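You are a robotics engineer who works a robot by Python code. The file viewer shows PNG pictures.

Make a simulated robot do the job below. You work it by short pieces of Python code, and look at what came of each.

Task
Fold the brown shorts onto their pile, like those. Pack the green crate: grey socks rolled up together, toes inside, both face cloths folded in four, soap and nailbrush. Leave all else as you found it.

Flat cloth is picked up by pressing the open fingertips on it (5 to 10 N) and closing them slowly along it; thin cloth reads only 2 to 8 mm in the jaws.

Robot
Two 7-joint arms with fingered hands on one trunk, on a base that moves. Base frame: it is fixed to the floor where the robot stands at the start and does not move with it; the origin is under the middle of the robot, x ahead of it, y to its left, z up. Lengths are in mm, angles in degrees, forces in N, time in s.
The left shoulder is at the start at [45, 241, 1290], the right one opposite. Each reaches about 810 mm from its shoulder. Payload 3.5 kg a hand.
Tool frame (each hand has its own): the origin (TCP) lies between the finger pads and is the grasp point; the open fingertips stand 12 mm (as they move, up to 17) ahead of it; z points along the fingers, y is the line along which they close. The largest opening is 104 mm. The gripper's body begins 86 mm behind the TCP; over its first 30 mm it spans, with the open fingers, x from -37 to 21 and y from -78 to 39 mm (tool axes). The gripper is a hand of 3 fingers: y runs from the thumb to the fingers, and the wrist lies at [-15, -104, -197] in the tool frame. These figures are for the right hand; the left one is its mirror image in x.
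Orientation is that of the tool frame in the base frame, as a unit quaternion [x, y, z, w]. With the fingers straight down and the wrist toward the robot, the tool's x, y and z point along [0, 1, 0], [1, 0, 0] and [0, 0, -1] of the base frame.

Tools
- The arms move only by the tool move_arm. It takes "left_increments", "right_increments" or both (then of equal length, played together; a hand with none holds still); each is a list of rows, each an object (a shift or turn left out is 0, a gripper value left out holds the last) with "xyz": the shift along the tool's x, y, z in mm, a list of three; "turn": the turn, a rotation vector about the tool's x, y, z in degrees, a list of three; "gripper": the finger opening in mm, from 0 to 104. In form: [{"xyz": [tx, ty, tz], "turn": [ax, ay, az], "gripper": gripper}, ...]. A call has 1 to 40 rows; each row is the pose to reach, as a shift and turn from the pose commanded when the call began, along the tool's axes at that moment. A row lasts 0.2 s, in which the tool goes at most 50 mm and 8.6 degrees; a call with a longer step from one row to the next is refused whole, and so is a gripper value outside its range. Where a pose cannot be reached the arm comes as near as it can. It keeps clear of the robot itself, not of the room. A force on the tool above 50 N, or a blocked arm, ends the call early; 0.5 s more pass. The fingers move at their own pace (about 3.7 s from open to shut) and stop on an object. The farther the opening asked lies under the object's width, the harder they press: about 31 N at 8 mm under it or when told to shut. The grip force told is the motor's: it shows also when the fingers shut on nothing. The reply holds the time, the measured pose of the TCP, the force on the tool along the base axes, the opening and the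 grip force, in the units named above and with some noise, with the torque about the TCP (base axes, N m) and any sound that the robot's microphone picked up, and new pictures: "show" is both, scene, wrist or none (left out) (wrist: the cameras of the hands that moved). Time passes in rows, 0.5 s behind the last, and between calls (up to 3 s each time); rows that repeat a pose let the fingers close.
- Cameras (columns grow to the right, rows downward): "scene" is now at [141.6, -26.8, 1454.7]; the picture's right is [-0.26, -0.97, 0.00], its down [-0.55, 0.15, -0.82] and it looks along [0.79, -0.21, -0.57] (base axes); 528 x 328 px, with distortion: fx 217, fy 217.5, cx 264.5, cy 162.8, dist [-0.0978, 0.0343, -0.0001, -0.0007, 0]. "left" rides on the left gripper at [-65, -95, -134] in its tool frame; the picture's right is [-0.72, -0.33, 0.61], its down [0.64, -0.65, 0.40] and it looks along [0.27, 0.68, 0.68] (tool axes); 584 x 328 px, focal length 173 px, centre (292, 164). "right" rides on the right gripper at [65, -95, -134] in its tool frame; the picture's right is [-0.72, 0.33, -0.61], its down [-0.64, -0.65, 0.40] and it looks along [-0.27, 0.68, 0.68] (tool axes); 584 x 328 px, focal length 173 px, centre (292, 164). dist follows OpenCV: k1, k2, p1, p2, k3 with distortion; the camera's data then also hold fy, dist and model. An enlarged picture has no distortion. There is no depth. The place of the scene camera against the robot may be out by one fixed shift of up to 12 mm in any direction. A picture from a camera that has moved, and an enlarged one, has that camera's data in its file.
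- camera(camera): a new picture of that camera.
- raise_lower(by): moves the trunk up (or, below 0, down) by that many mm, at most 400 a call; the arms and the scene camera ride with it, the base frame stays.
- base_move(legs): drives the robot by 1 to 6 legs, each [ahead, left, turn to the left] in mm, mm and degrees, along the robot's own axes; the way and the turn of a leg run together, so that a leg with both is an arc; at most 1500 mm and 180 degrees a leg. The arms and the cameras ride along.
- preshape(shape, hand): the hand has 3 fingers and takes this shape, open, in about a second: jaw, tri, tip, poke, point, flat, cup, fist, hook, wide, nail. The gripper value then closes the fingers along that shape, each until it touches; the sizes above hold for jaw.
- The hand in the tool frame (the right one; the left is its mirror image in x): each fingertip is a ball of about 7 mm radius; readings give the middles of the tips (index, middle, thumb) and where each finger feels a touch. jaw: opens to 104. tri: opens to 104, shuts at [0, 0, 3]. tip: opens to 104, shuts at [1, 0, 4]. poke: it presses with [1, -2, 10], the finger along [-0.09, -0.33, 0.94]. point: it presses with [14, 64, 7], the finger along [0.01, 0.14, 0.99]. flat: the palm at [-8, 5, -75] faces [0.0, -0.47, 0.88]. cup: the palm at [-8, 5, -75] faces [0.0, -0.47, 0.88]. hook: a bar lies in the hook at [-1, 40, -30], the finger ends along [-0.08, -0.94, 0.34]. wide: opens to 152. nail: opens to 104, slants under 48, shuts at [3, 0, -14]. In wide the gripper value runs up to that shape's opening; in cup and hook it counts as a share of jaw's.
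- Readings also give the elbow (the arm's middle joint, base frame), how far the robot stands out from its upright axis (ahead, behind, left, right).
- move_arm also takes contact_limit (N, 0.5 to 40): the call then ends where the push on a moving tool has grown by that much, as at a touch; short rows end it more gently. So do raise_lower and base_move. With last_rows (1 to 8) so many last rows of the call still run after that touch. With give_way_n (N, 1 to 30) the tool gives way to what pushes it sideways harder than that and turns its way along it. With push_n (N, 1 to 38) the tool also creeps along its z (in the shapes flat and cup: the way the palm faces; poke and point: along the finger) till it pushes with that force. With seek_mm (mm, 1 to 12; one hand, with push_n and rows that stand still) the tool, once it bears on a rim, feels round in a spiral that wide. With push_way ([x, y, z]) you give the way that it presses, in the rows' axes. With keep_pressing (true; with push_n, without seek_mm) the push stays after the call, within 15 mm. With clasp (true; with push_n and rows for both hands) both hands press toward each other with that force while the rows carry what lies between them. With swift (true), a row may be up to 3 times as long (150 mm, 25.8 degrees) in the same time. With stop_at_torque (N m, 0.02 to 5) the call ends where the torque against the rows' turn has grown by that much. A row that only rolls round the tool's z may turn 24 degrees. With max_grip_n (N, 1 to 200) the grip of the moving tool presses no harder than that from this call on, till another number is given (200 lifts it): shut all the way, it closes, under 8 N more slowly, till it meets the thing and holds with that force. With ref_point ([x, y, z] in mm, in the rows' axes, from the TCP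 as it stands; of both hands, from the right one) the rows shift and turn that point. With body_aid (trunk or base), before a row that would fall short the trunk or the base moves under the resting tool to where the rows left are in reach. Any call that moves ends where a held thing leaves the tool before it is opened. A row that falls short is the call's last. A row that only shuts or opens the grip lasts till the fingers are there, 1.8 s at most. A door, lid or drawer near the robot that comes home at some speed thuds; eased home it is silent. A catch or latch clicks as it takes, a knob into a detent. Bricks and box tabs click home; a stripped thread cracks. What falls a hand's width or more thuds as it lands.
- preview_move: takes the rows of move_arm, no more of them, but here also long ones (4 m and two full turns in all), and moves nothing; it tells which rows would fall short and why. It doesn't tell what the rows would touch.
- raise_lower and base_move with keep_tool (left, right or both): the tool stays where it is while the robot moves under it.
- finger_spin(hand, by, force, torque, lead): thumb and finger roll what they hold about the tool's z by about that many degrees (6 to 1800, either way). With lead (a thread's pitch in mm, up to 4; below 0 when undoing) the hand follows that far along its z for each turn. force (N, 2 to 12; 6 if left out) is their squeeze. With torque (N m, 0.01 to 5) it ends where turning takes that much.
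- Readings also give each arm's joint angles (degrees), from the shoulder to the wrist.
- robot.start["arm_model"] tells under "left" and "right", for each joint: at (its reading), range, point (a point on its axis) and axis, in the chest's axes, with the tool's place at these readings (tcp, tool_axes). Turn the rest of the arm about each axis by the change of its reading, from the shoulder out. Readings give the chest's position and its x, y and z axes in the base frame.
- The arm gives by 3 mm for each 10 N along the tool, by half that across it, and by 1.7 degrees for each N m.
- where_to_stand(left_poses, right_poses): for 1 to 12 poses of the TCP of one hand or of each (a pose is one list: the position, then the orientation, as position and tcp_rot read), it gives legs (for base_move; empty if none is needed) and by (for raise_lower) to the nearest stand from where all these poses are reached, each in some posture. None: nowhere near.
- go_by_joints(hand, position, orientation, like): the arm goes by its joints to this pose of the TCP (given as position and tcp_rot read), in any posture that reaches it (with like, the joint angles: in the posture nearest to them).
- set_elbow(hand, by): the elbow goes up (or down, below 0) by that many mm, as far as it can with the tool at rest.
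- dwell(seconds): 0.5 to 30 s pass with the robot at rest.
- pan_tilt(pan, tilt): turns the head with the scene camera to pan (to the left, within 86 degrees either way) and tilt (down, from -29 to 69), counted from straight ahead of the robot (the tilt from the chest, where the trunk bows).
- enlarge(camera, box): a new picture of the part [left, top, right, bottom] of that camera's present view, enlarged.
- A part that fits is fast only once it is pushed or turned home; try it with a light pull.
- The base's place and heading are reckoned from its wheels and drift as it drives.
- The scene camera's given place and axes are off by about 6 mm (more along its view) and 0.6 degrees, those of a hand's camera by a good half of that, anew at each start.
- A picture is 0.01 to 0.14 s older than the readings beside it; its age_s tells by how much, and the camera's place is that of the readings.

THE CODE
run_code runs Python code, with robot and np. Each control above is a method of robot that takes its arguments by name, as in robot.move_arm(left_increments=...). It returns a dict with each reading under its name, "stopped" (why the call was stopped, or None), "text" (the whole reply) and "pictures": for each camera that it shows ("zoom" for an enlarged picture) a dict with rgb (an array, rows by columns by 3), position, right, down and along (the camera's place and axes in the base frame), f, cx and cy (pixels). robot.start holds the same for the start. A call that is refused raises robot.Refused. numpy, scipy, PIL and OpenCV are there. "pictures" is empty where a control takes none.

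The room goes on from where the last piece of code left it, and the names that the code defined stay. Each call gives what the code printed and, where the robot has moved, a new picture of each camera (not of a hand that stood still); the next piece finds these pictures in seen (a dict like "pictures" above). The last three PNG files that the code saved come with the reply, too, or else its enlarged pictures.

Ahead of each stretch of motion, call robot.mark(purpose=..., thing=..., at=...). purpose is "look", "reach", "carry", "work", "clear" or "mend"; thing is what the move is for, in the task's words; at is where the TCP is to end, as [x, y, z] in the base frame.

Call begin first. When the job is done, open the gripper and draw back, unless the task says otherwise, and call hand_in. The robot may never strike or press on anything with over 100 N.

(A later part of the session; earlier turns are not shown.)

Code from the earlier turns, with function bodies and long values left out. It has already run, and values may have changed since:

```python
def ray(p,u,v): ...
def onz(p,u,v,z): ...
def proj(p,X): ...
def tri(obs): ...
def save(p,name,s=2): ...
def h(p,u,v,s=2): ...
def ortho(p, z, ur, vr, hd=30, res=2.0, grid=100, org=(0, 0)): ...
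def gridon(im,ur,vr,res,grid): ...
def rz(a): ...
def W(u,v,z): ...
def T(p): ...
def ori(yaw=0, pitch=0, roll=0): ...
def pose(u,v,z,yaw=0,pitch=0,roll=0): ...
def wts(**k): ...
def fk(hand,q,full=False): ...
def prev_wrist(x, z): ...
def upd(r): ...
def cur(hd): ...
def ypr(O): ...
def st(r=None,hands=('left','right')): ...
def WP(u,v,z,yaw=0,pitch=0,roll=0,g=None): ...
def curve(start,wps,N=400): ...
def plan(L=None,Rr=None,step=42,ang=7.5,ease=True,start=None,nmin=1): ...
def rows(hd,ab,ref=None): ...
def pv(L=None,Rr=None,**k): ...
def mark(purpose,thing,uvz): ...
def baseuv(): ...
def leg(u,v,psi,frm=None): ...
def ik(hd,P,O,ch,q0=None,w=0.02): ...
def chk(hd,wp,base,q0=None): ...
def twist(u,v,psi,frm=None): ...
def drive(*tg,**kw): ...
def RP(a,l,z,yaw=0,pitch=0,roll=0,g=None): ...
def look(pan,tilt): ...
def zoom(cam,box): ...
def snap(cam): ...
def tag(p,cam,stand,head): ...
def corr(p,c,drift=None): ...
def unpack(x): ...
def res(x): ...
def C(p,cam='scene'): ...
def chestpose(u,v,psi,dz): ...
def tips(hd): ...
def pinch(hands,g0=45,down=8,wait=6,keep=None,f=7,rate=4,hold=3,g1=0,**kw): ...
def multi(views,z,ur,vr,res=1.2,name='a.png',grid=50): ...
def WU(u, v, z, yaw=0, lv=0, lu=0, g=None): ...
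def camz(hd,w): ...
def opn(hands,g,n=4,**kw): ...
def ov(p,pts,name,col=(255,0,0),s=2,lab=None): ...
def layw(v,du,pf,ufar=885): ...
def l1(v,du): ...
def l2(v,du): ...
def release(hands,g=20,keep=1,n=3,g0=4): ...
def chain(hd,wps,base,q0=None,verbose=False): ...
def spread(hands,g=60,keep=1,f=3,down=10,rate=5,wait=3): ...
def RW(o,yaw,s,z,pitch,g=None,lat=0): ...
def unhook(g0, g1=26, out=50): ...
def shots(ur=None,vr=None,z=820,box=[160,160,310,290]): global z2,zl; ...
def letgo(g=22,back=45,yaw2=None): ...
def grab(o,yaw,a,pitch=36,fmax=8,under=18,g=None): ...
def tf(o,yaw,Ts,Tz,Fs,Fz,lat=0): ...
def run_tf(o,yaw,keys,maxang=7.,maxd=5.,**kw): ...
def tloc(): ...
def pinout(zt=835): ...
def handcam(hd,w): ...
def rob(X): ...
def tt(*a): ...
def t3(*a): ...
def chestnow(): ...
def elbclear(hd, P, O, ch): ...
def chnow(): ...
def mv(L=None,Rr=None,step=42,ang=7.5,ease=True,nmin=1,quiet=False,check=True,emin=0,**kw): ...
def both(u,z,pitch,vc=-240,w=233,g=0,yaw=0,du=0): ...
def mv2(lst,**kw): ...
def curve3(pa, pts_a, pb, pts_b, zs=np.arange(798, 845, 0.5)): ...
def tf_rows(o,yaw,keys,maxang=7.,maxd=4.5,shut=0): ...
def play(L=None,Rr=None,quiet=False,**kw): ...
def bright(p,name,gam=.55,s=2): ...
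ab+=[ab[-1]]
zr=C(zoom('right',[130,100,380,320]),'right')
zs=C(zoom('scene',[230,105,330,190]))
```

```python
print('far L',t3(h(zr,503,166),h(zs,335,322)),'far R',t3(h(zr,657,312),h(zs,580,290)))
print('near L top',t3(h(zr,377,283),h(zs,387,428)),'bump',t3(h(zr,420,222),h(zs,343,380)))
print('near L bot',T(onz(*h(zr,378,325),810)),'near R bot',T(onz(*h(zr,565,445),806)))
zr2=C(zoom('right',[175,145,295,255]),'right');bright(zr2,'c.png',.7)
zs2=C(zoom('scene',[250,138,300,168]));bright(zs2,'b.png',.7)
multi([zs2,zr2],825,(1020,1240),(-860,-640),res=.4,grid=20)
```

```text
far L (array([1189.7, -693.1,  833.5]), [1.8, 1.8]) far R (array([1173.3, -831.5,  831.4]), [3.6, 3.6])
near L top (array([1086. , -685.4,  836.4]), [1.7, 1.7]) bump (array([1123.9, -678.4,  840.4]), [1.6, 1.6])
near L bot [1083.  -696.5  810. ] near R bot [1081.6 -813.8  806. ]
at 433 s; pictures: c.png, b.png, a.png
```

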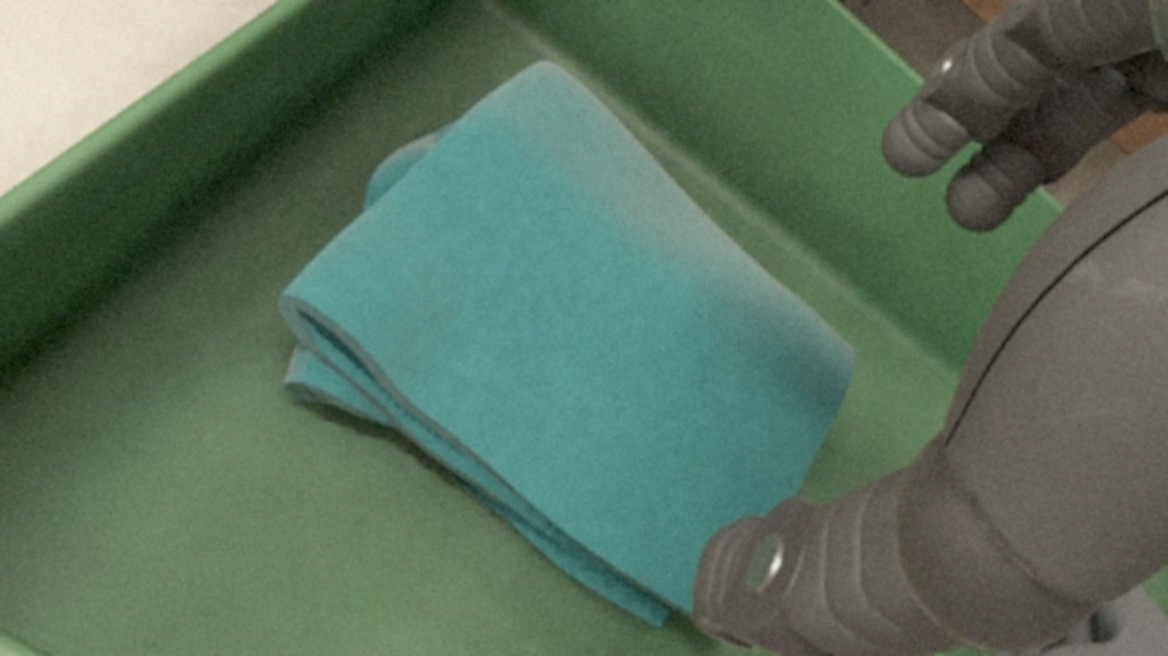

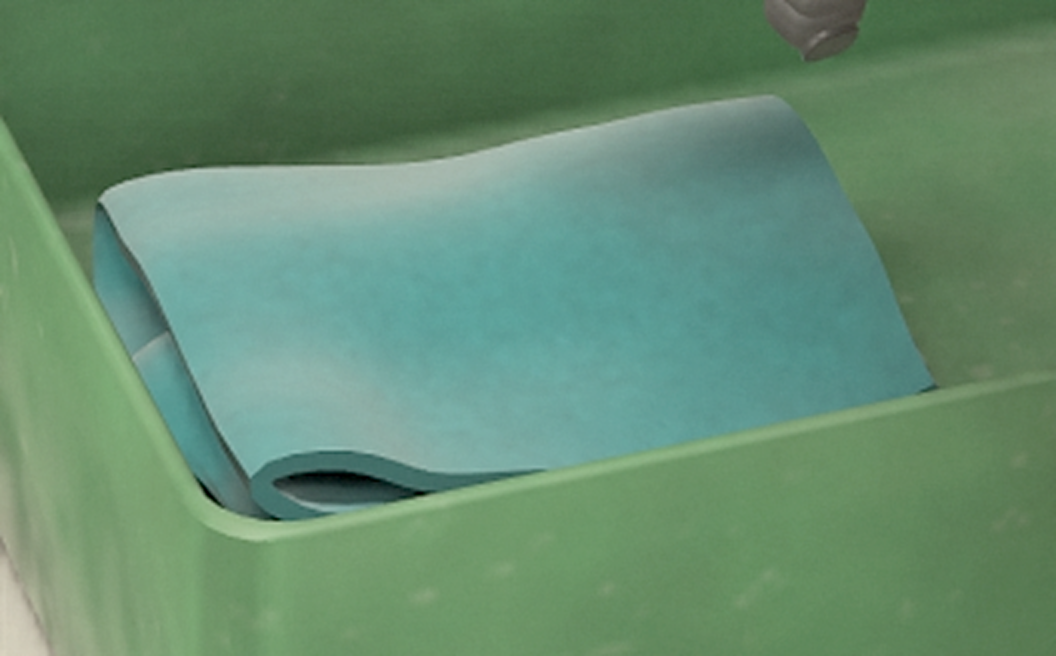

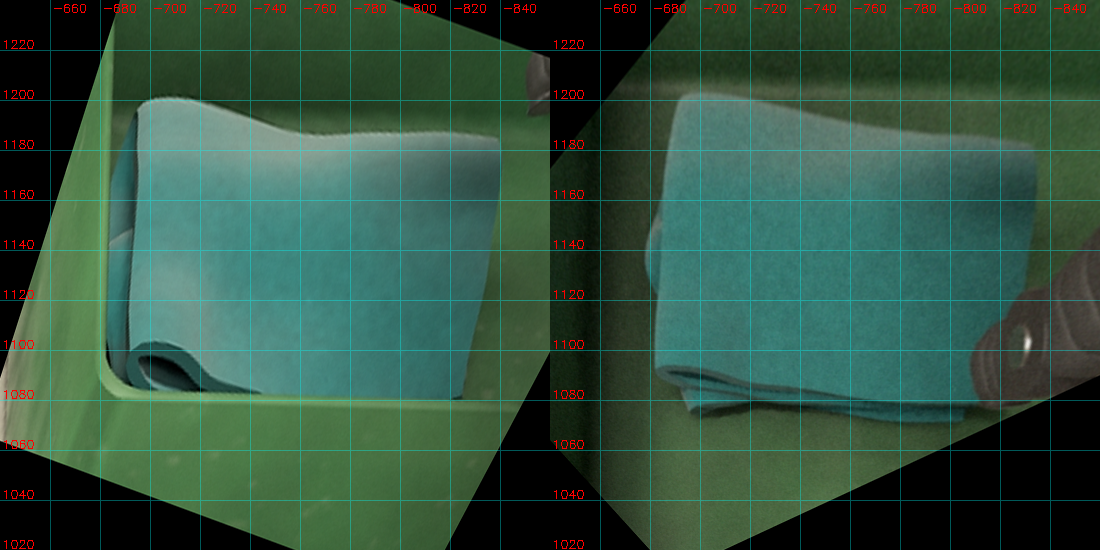

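```python
print(curve3(zr2,[(335,330),(380,375),(420,410),(470,450)],zs2,[(262,475),(300,453),(340,451),(380,458),(420,467),(480,471),(545,469)]))
zrH=zr2
mark('mend','teal face cloth',(1105,-757,826))
mv(Rr=[WP(1090,-757,900,-5,9,0,44),WP(1094,-757,858,-5,9,0,44)],step=34)
zr2=C(zoom('right',[190,150,340,270]),'right');bright(zr2,'c.png',.7);bright(zrH,'b.png',.7)
```

```text
[[1084.8 -696.3  840.     0.3]
 [1083.2 -710.5  836.5    0.1]
 [1084.2 -723.3  830.     0.4]
 [1084.7 -739.4  825.     0.3]]
R uvz [1093.9 -756.3  857.5] ypr [-5.  9. -0.] F [-1.1  0.4  0.5] gap 44.7 grip 0.0 q [73, 50, -72, 55, 50, -40, 40] elb [ 693. -822. 1094.]
base uv [ 306.8 -460.5] psi 15.4 chest [ 361.4 -444.  1182.3] t 434.0
  > right joints allow a turn about the tool's z of: [60.0, -10.0]
at 434 s; pictures: scene, right, c.png, b.png
```

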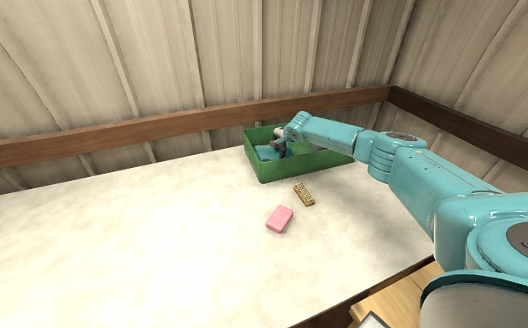

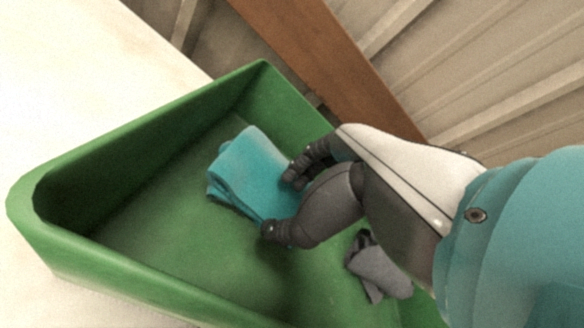

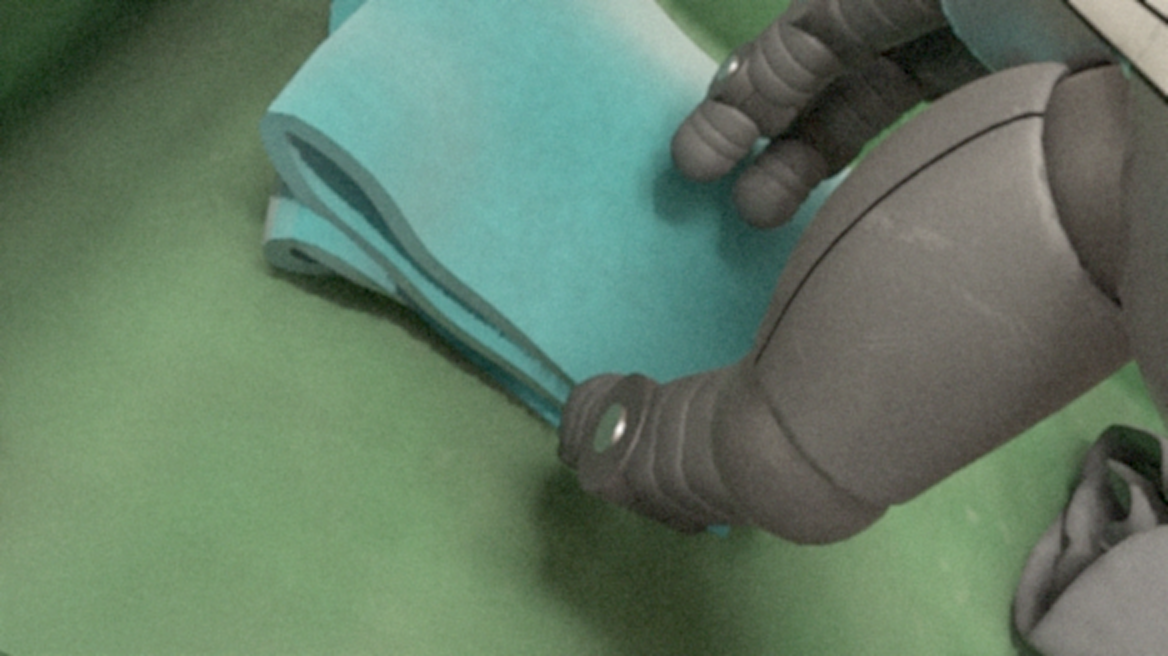

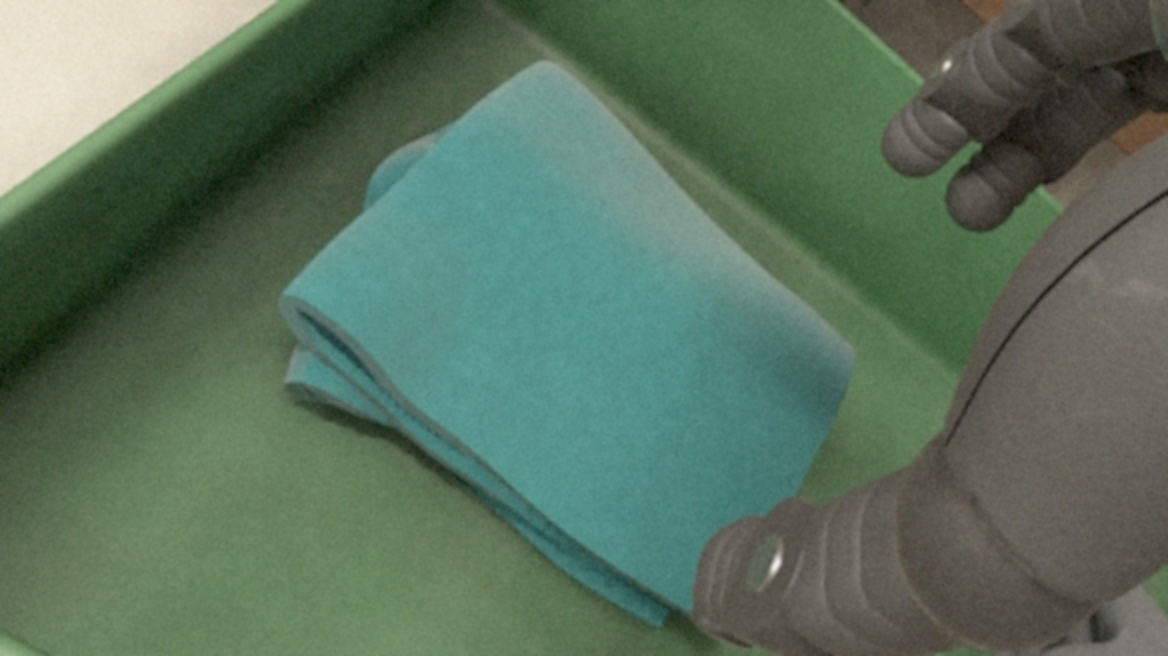

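```python
o=(1083,-757);yw=-4
k0=[-13,817.5,44,829]
ab=[tf(o,yw,-15,838,42,848),tf(o,yw,-14,826,43,837),tf(o,yw,*k0)]+tf_rows(o,yw,[k0,[0,817.5,44,827],[14,819.5,43,826],[24,822,42,826.5]],shut=4)
play(Rr=ab,max_grip_n=9);print(tips('right'))
zr2=C(zoom('right',[190,130,350,270]),'right');bright(zr2,'c.png',.7)
zs2=C(zoom('scene',[245,130,305,170]));bright(zs2,'b.png',.7)
```

```text
R uvz [1116.1 -759.7  830.9] ypr [-4. 15. -0.] F [-2.5  0.5  5.5] gap 19.2 grip 8.7 q [70, 44, -71, 44, 47, -28, 38] elb [ 699. -799. 1075.]
base uv [ 306.8 -460.5] psi 15.4 chest [ 360.8 -443.9 1182.4] t 437.5
  > right joints allow a turn about the tool's z of: [50.0, 0.0]
[[1130.6 -755.5  832. ]
 [1131.4 -771.5  832.7]
 [1105.7 -758.3  826.3]]
at 438 s; pictures: scene, right, c.png, b.png
```

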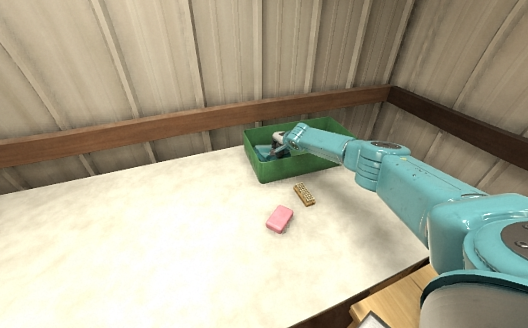

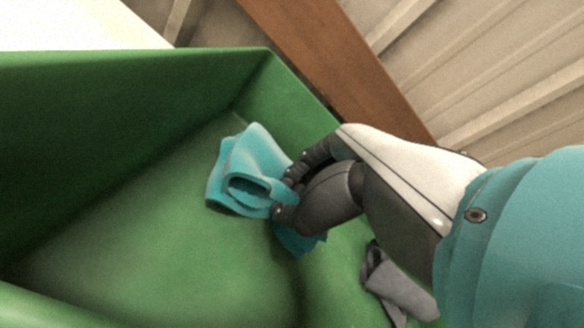

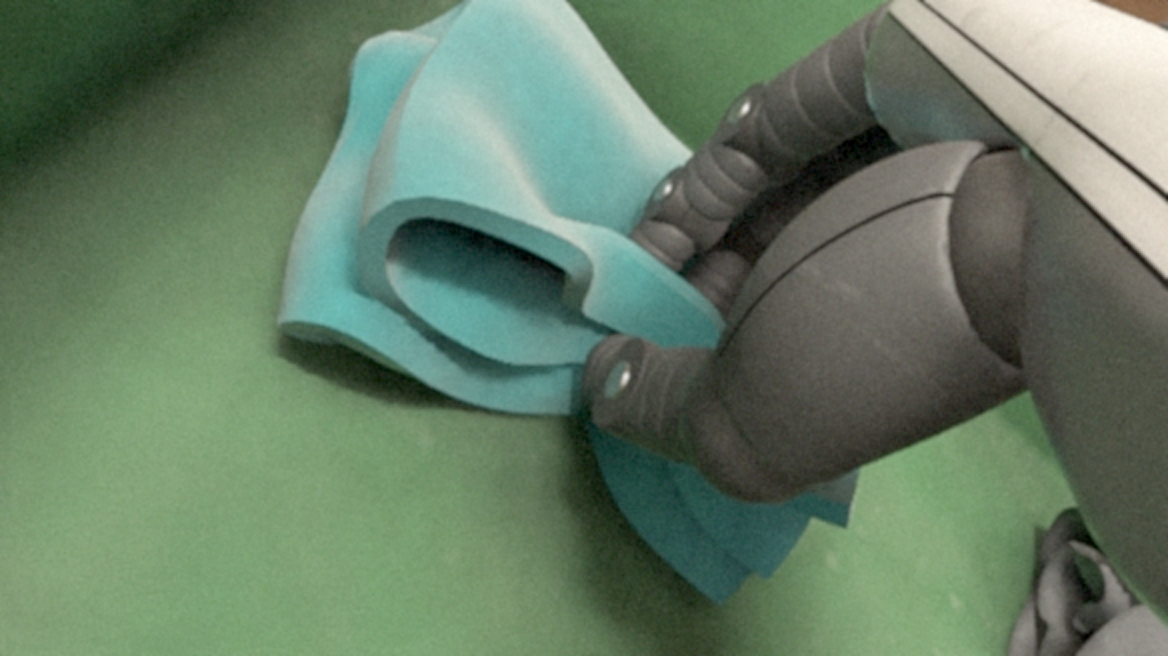

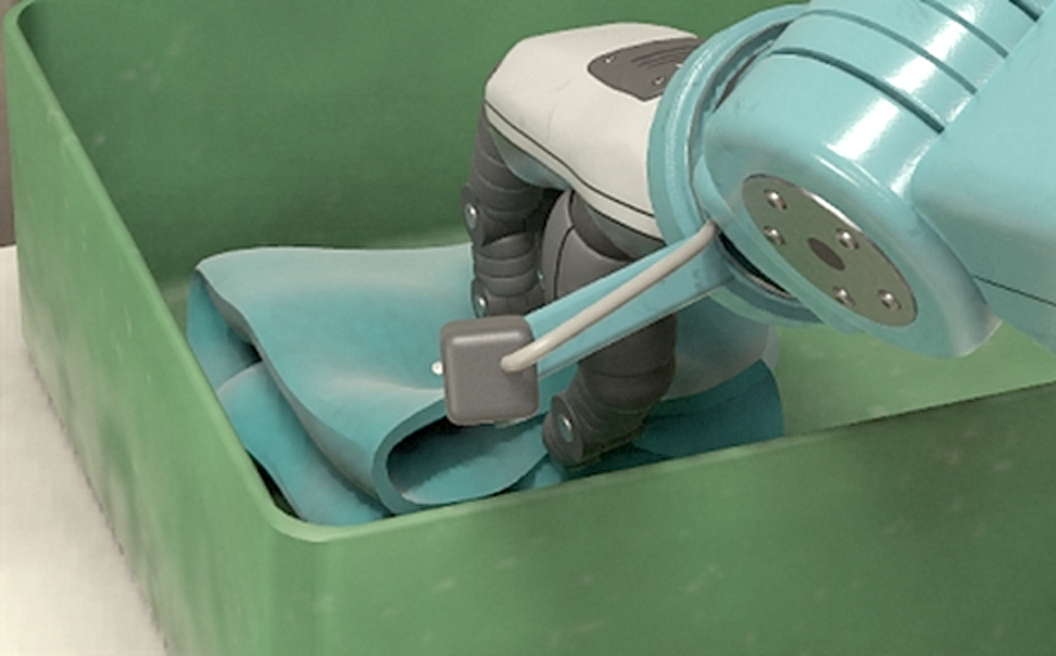

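```python
mark('mend','teal face cloth',(1140,-758,935))
mv(Rr=[WP(1120,-759,870,-4,15,0,0),WP(1140,-758,935,-4,18,0,0)],step=26)
zr2=C(zoom('right',[160,130,370,310]),'right');bright(zr2,'c.png',.7)
zs2=C(zoom('scene',[240,115,320,175]));bright(zs2,'b.png',.7)
```

```text
R uvz [1139.9 -758.   932.4] ypr [-4. 18.  0.] F [-1.7  0.3  0. ] gap 17.2 grip 8.8 q [80, 48, -71, 50, 49, -36, 36] elb [ 706. -812. 1116.]
base uv [ 306.8 -460.5] psi 15.4 chest [ 361.7 -443.9 1181.8] t 439.2
  > right joints allow a turn about the tool's z of: [60.0, -10.0]
at 440 s; pictures: scene, right, c.png, b.png
```

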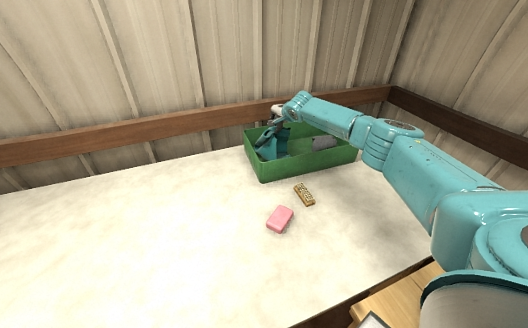

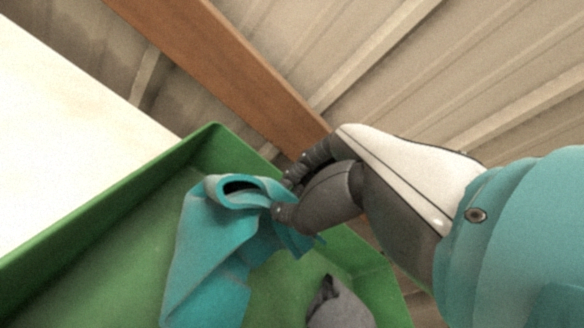

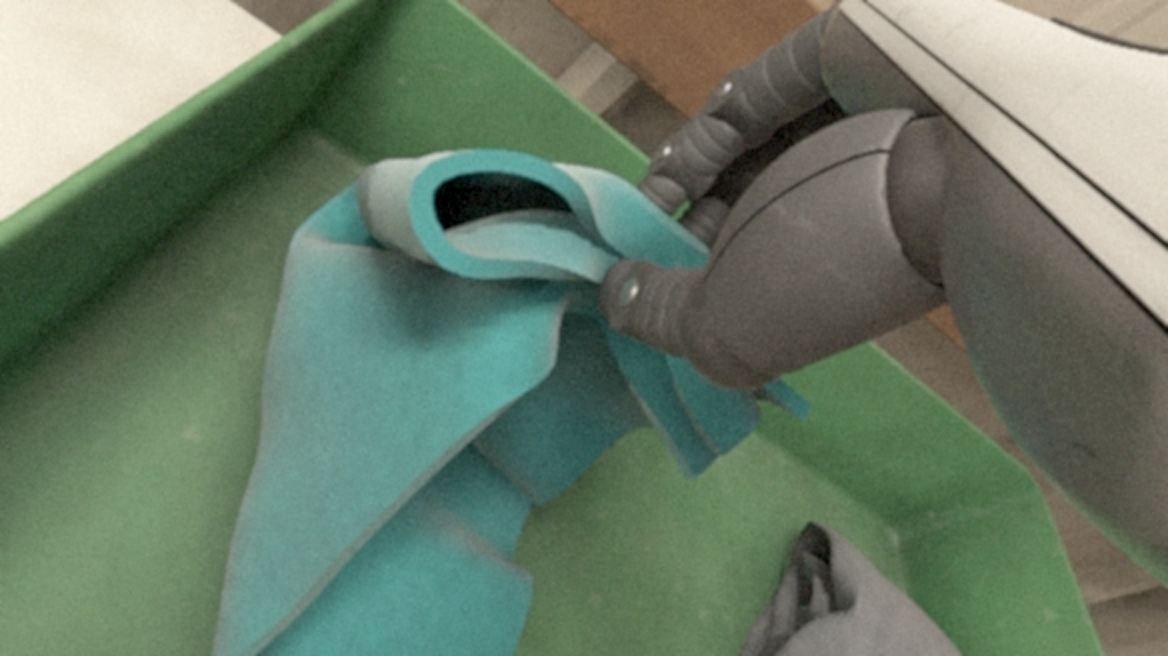

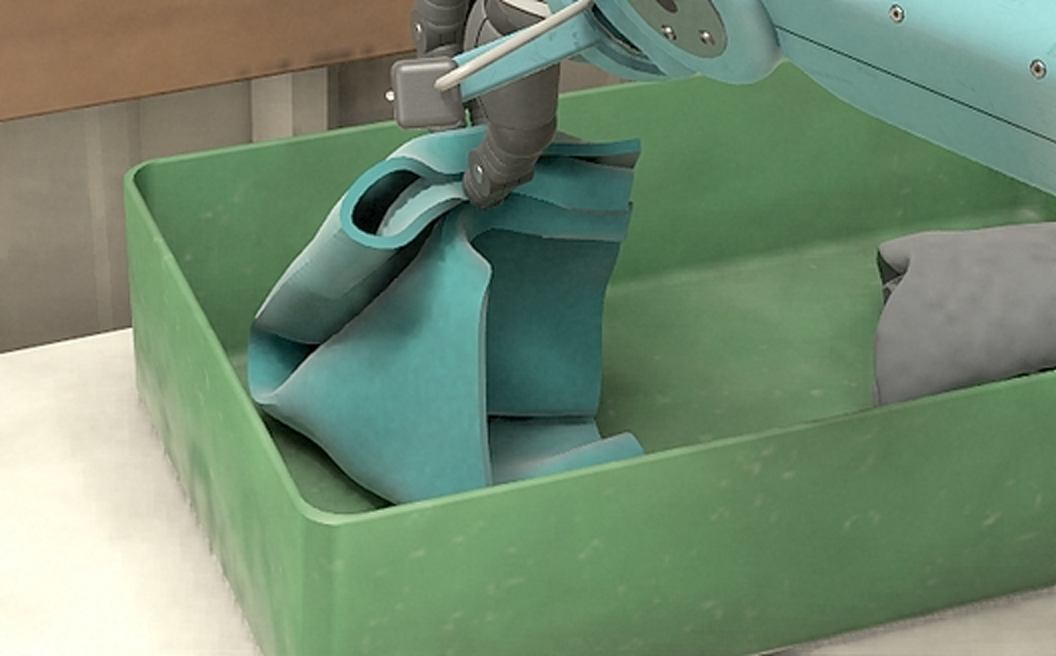

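```python
zr3=C(zoom('right',[110,150,350,328]),'right');bright(zr3,'c.png',.7)
multi([zs2,zr3],808,(1000,1240),(-860,-640),res=.4,grid=20)
print('closed',t3(h(zr2,297,240),h(zs2,262,405)),'inner fold R',t3(h(zr2,540,502),h(zs2,597,415)),'L4 ridge R',t3(h(zr2,530,577),h(zs2,634,436)))
```

```text
closed (array([1163.3, -686.2,  823.8]), [2.0, 2.0]) inner fold R (array([1134.4, -814.9,  804.9]), [1.2, 1.2]) L4 ridge R (array([1107.3, -815.8,  812.2]), [2.6, 2.6])
at 440 s; pictures: c.png, a.png
```

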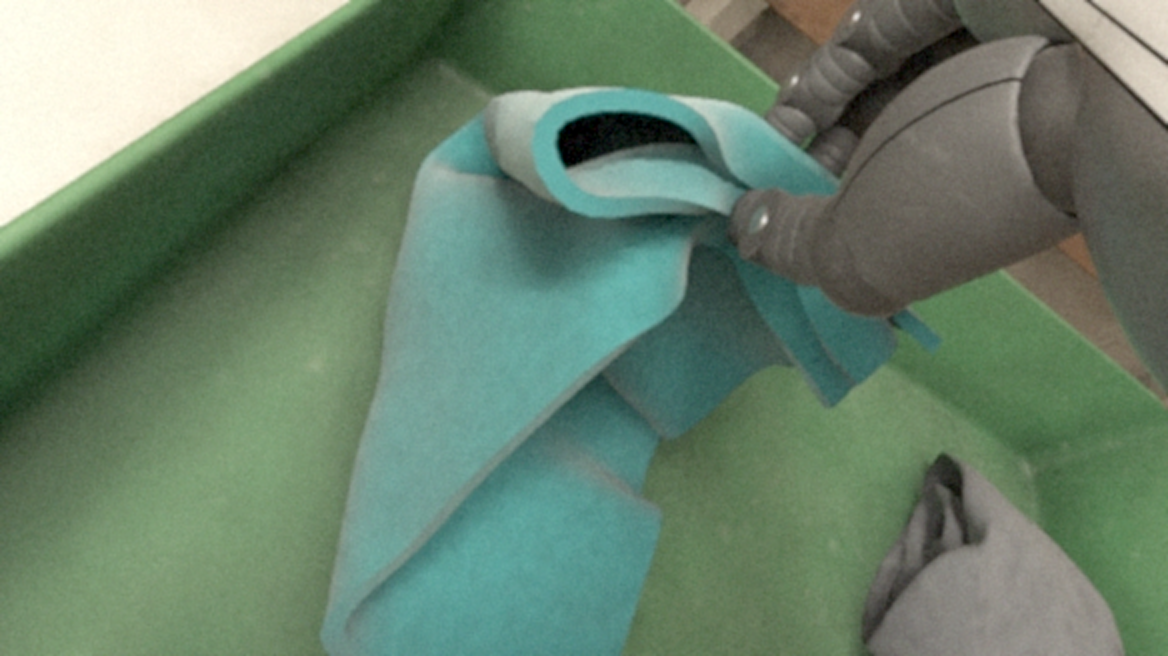

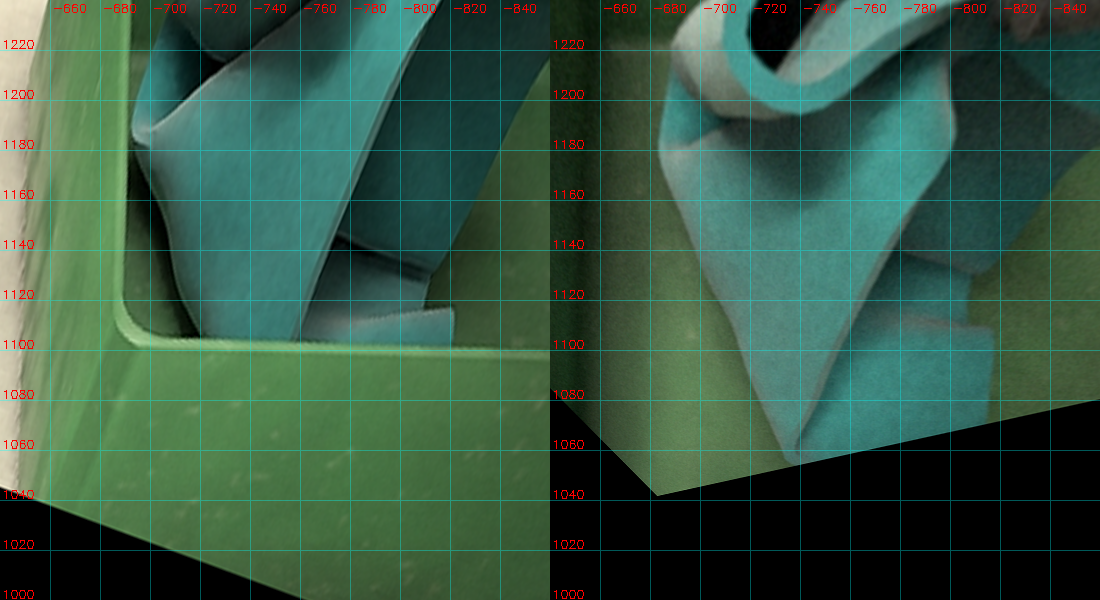

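```python
mark('mend','teal face cloth',(1150,-755,995))
r=upd(robot.raise_lower(by=-80,keep_tool='right'));st(r)
mv(Rr=[WP(1152,-755,995,-4,18,0,0)],step=24)
zr3=C(zoom('right',[110,150,350,328]),'right');bright(zr3,'c.png',.7)
zs2=C(zoom('scene',[225,85,335,175]));bright(zs2,'b.png',.7)
```

```text
L uvz [ 704.9 -111.   910.2] ypr [ 6.  5. -0.] F [-0.7 -0.2 -0.3] gap 32.5 grip 0.0 q [77, 68, -61, 139, 51, -78, 59] elb [ 395.   95. 1049.]
R uvz [1139.5 -758.1  933.1] ypr [-4. 18.  0.] F [-1.8  1.  -0.3] gap 14.6 grip 9.5 q [90, 57, -70, 66, 50, -48, 37] elb [ 713. -843. 1066.]
base uv [ 306.8 -460.5] psi 15.4 chest [ 388.4 -436.5 1102.3] t 441.8
R uvz [1152.  -754.9  994.1] ypr [-4. 18. -0.] F [-1.8  0.9 -0.3] gap 14.6 grip 9.6 q [97, 54, -67, 60, 53, -54, 30] elb [ 727. -827. 1088.]
base uv [ 306.8 -460.5] psi 15.4 chest [ 388.6 -436.5 1102.3] t 443.4
  > right joints allow a turn about the tool's z of: [70.0, -40.0]
at 444 s; pictures: scene, right, left, c.png, b.png
```

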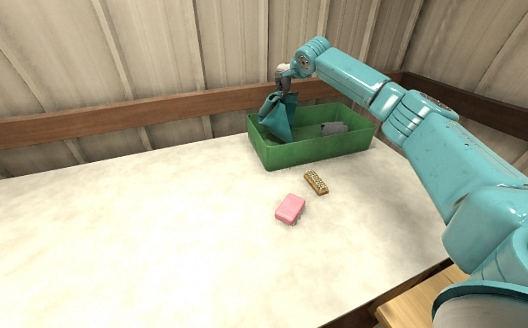

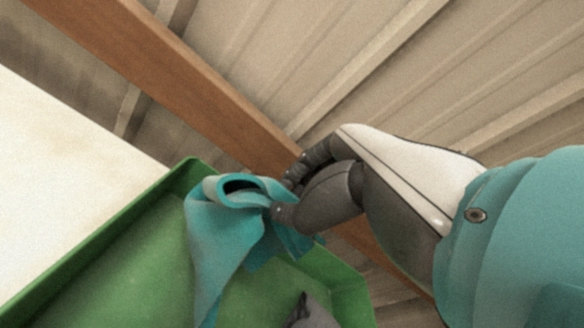

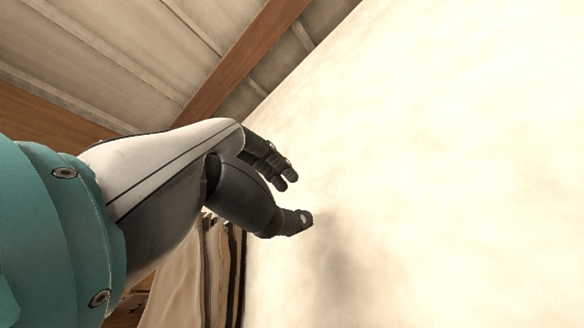

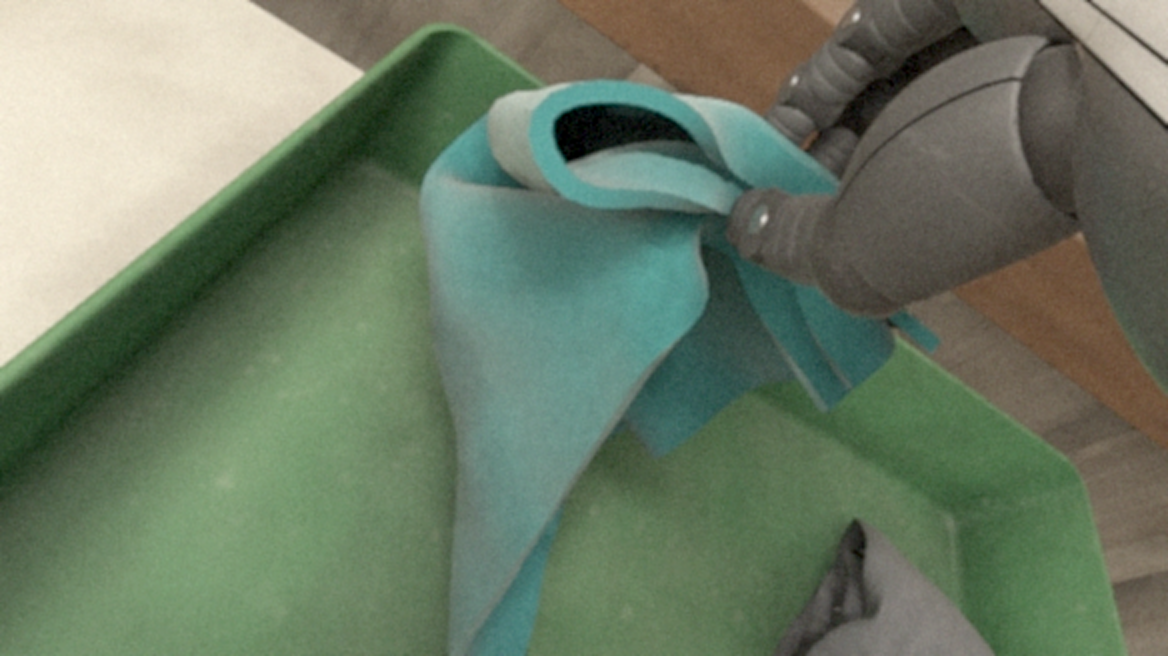

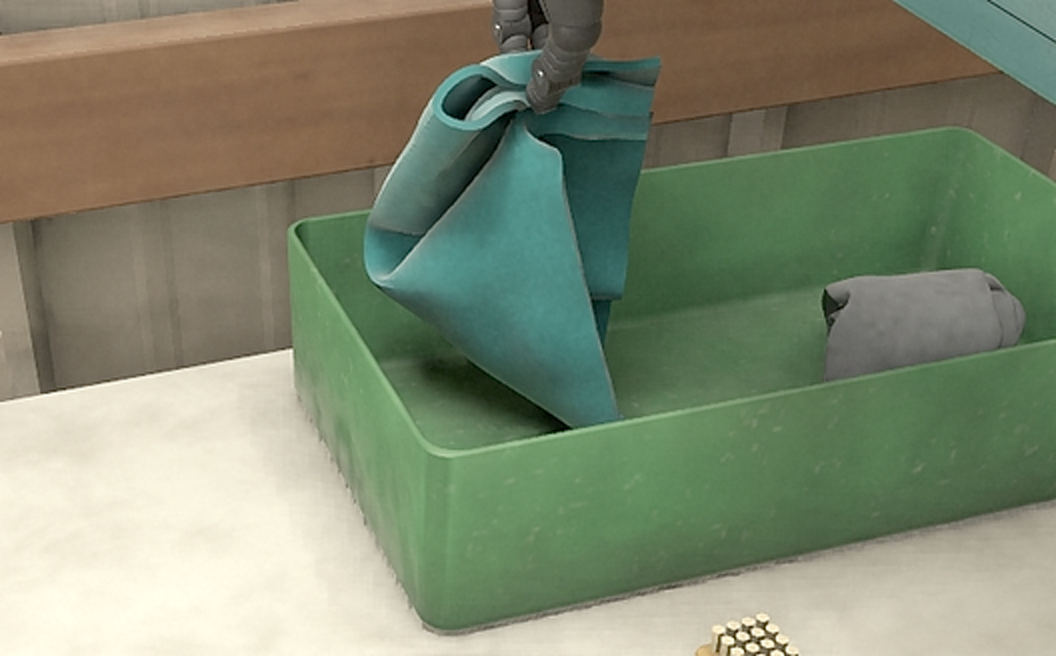

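```python
mark('mend','teal face cloth',(1140,-750,872))
mv(Rr=[WP(1180,-750,960,-4,22,0,0),WP(1196,-748,915,-4,26,0,0),WP(1170,-750,893,-4,24,0,0),WP(1140,-752,872,-4,19,0,0)],step=22,ang=5)
zr3=C(zoom('right',[130,110,380,328]),'right');bright(zr3,'c.png',.7)
zs2=C(zoom('scene',[235,100,325,175]));bright(zs2,'b.png',.7)
```

```text
R uvz [1139.9 -751.8  872. ] ypr [-4. 19.  0.] F [-1.5  0.8  0.2] gap 13.8 grip 9.3 q [81, 56, -68, 66, 42, -41, 45] elb [ 709. -841. 1038.]
base uv [ 306.8 -460.5] psi 15.4 chest [ 388.5 -436.4 1102.2] t 446.4
  > right joints allow a turn about the tool's z of: [80.0, -10.0]
at 447 s; pictures: scene, right, c.png, b.png
```

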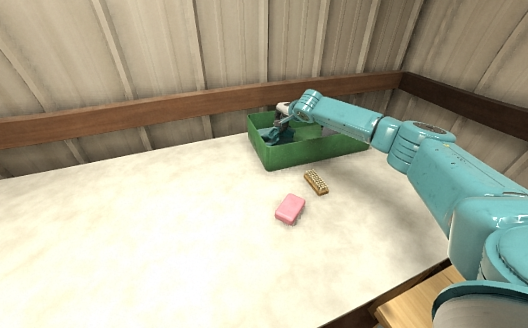

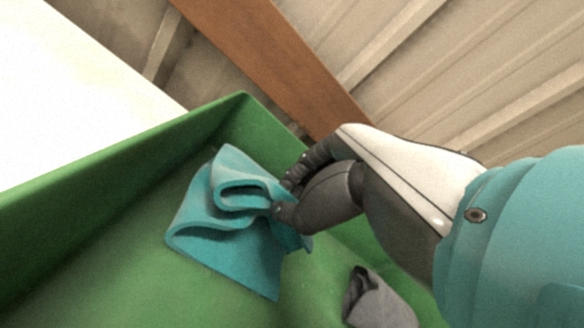

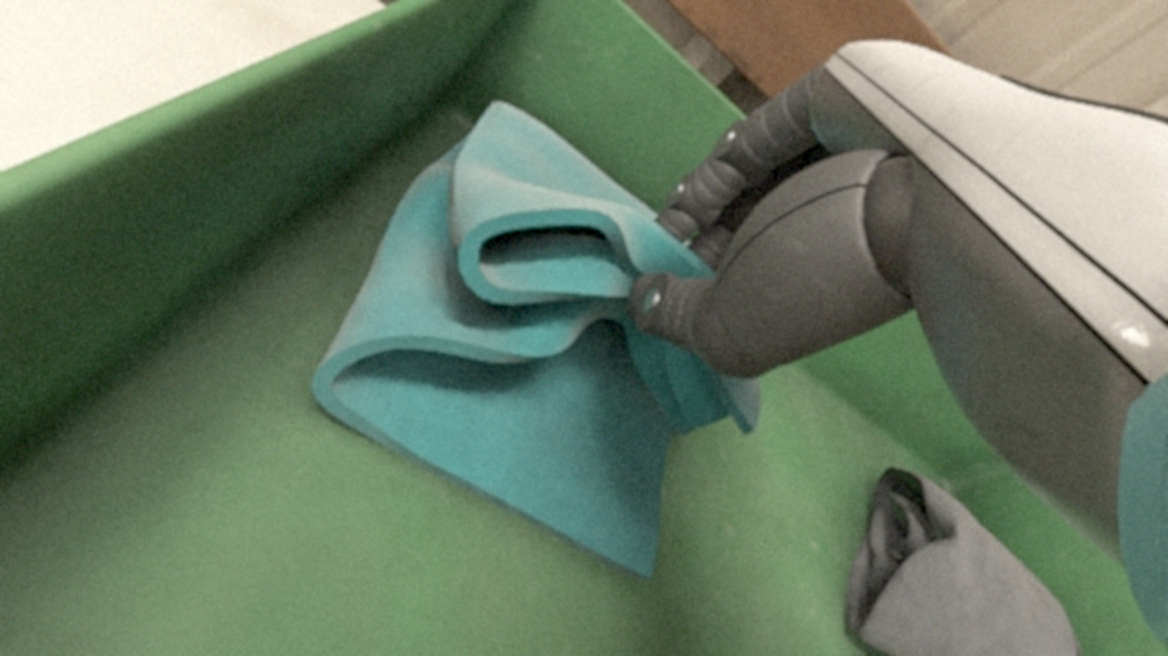

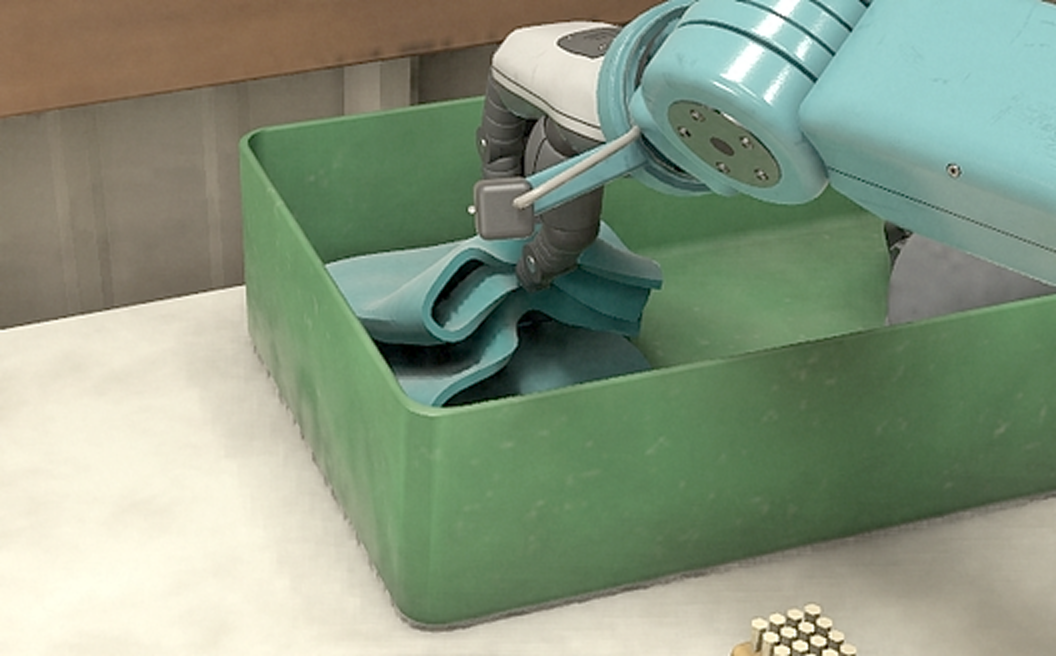

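```python
print('L4 corner',T(onz(*h(zr3,652,575),805)),'tube end',T(onz(*h(zr3,313,388),810)),'mid',T(onz(*h(zr3,480,490),805)),'right edge',T(onz(*h(zr3,668,440),806)),'closed',T(onz(*h(zr3,497,102),825)))
print('L3 corner',t3(h(zr3,678,432),h(zs2,640,335)),'L1 corner',t3(h(zr3,748,430),h(zs2,660,287)),'up loop',t3(h(zr3,465,275),h(zs2,430,330)))
```

```text
L4 corner [1086.  -809.6  805. ] tube end [1090.2 -687.2  810. ] mid [1087.4 -742.1  805. ] right edge [1131.9 -809.8  806. ] closed [1223.6 -675.   825. ]
L3 corner (array([1128.7, -806.7,  818.8]), [2.0, 2.0]) L1 corner (array([1118.6, -810. ,  849.9]), [0.1, 0.1]) up loop (array([1101.8, -696.9,  861.9]), [0.0, 0.0])
at 447 s; pictures: none, as the robot has not moved
```

```python
mark('mend','teal face cloth',(1126,-753,836))
o=(1126,-753);yw=-2
ab=[WP(1133,-752.5,860,-3,21,0,0),WP(1128,-753,847,-2,21,0,0),WP(1126,-753,837,-2,20,0,0)]
ab+=tf_rows(o,yw,[[-11,829,14,838],[-30,826,14,838],[-62,825,14,838]])
play(Rr=ab);print(tips('right'))
zr3=C(zoom('right',[130,110,380,328]),'right');bright(zr3,'a.png',.7)
mark('clear','teal face cloth',(1070,-780,965))
mv(Rr=[WP(1100,-752,870,-2,9,0,63),WP(1070,-790,965,0,8,0,63)],step=32)
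zr3=C(zoom('right',[150,125,310,275]),'right');bright(zr3,'c.png',.7)
zs2=C(zoom('scene',[245,118,305,160]));bright(zs2,'b.png',.7)
```

```text
R uvz [1101.9 -752.5  835.2] ypr [-2. 10. -0.] F [-0.6  0.2  0.9] gap 61.9 grip 0.1 q [80, 58, -69, 69, 52, -46, 38] elb [ 701. -852. 1036.]
base uv [ 306.8 -460.5] psi 15.4 chest [ 388.6 -436.4 1102.2] t 450.2
  > right joints allow a turn about the tool's z of: [80.0, -50.0]
[[1140.1 -748.3  837.7]
 [1141.  -764.2  837.4]
 [1062.4 -752.2  825.4]]
R uvz [1070.4 -790.4  964.8] ypr [-0.  8.  0.] F [-1.2  0.3  0.3] gap 62.4 grip 0.1 q [92, 68, -65, 76, 65, -62, 25] elb [ 679. -885. 1084.]
base uv [ 306.9 -460.4] psi 15.4 chest [ 388.6 -436.4 1102.5] t 451.9
  > right joints allow a turn about the tool's z of: [100.0, -60.0]
at 452 s; pictures: scene, right, a.png, c.png, b.png
```

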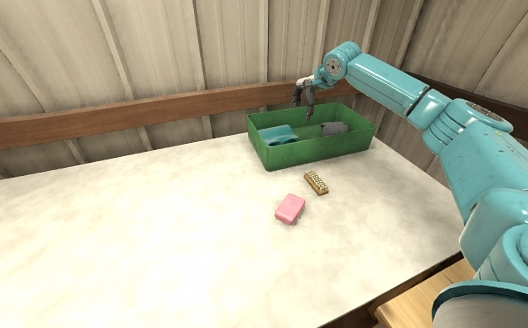

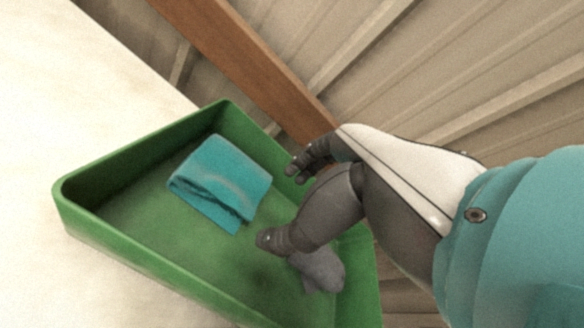

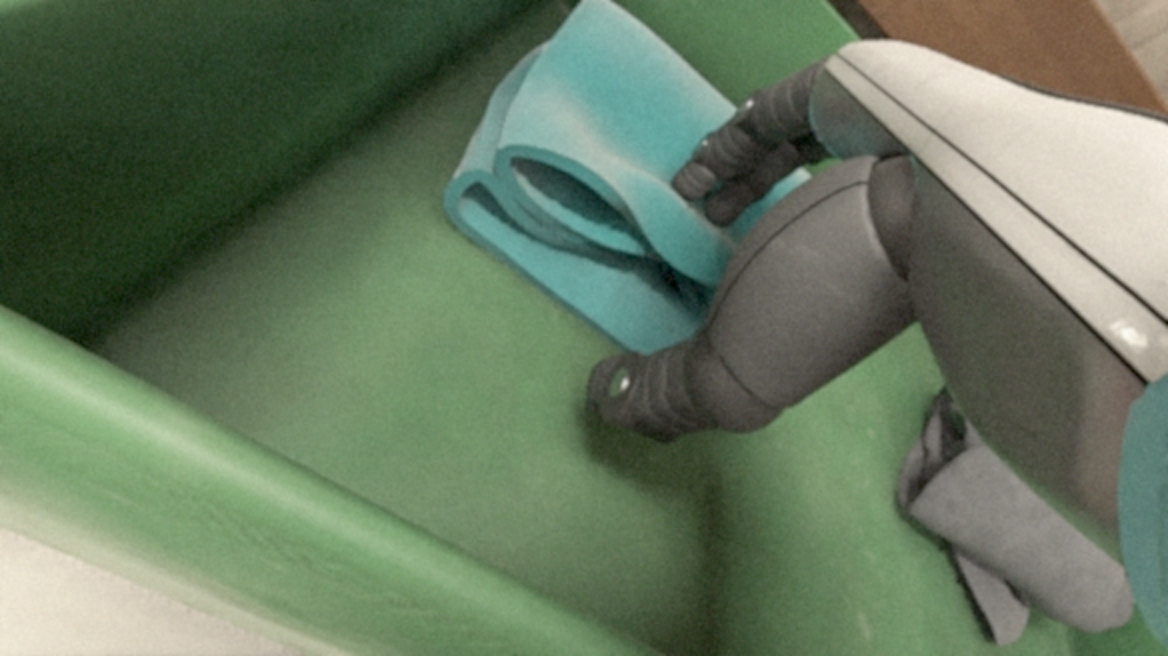

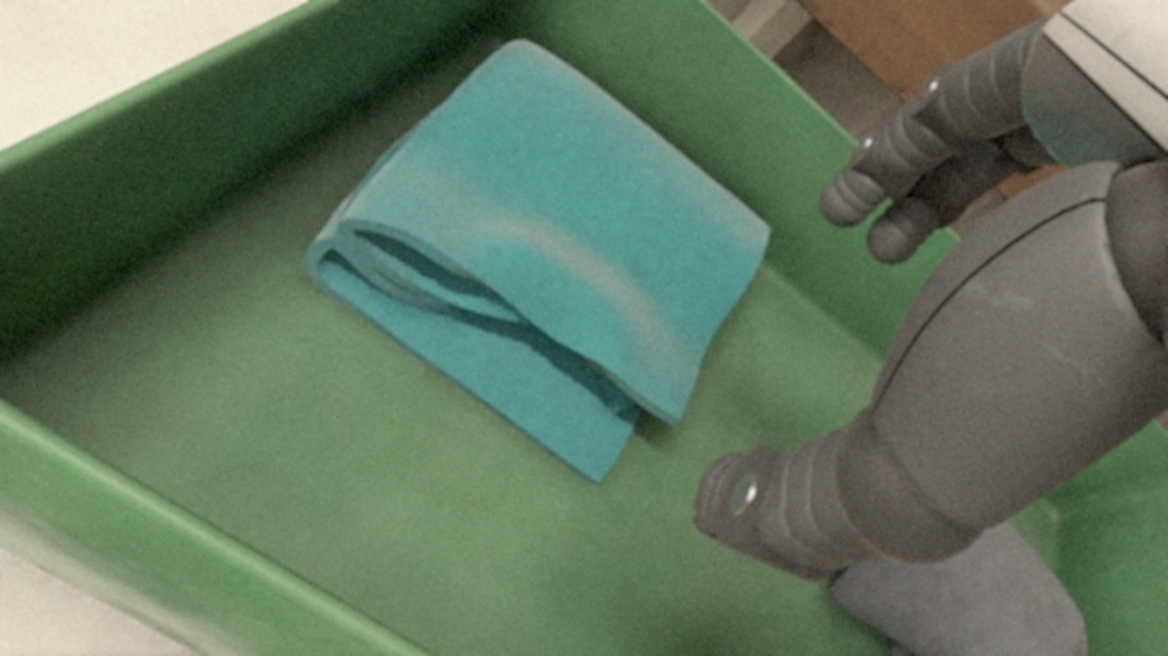

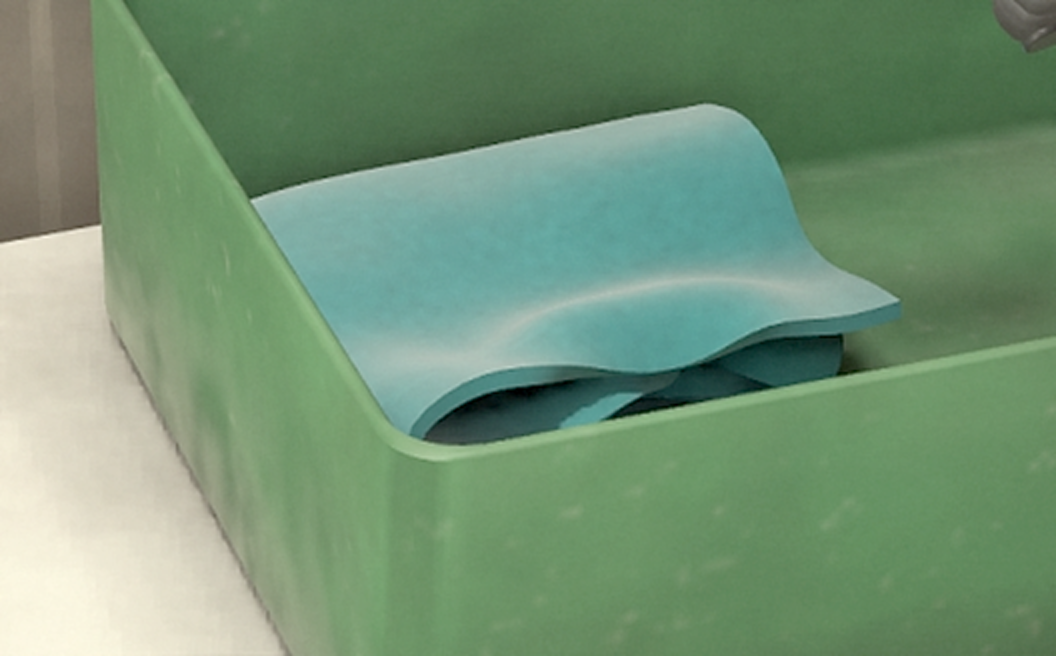

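```python
zr4=C(zoom('right',[205,190,270,242]),'right');bright(zr4,'c.png',.5)
zs4=C(zoom('scene',[272,131,300,148]));bright(zs4,'b.png',.45)
print('L1 corner',t3(h(zr3,678,418),h(zs2,899,300)),'far R',t3(h(zr3,768,230),h(zs2,725,106)),'up loop',t3(h(zr3,345,222),h(zs2,420,425)))
print(curve3(zr3,[(420,240),(480,280),(530,320),(590,358),(640,392)],zs2,[(420,425),(470,378),(530,364),(590,368),(650,372),(720,352),(780,326),(850,312),(899,300)],zs=np.arange(805,865,.5)))
print('L4',T(onz(*h(zr3,600,480),805)),T(onz(*h(zr3,307,268),810)),'tip',T(onz(*h(zr3,625,415),812)))
```

```text
L1 corner (array([1104. , -815.4,  837. ]), [2.3, 2.3]) far R (array([1201.1, -813.2,  842.2]), [4.7, 4.7]) up loop (array([1091.3, -687.8,  839.7]), [2.5, 2.5])
[[1105.8 -704.8  834.5    0.2]
 [1104.9 -727.8  837.     0.1]
 [1108.4 -749.9  828.5    0.4]
 [1110.2 -775.6  827.5    0.3]
 [1107.  -796.9  833.5    0.4]]
L4 [1085.6 -807.8  805. ] [1089.1 -684.3  810. ] tip [1108.1 -802.   812. ]
at 452 s; pictures: c.png, b.png
```

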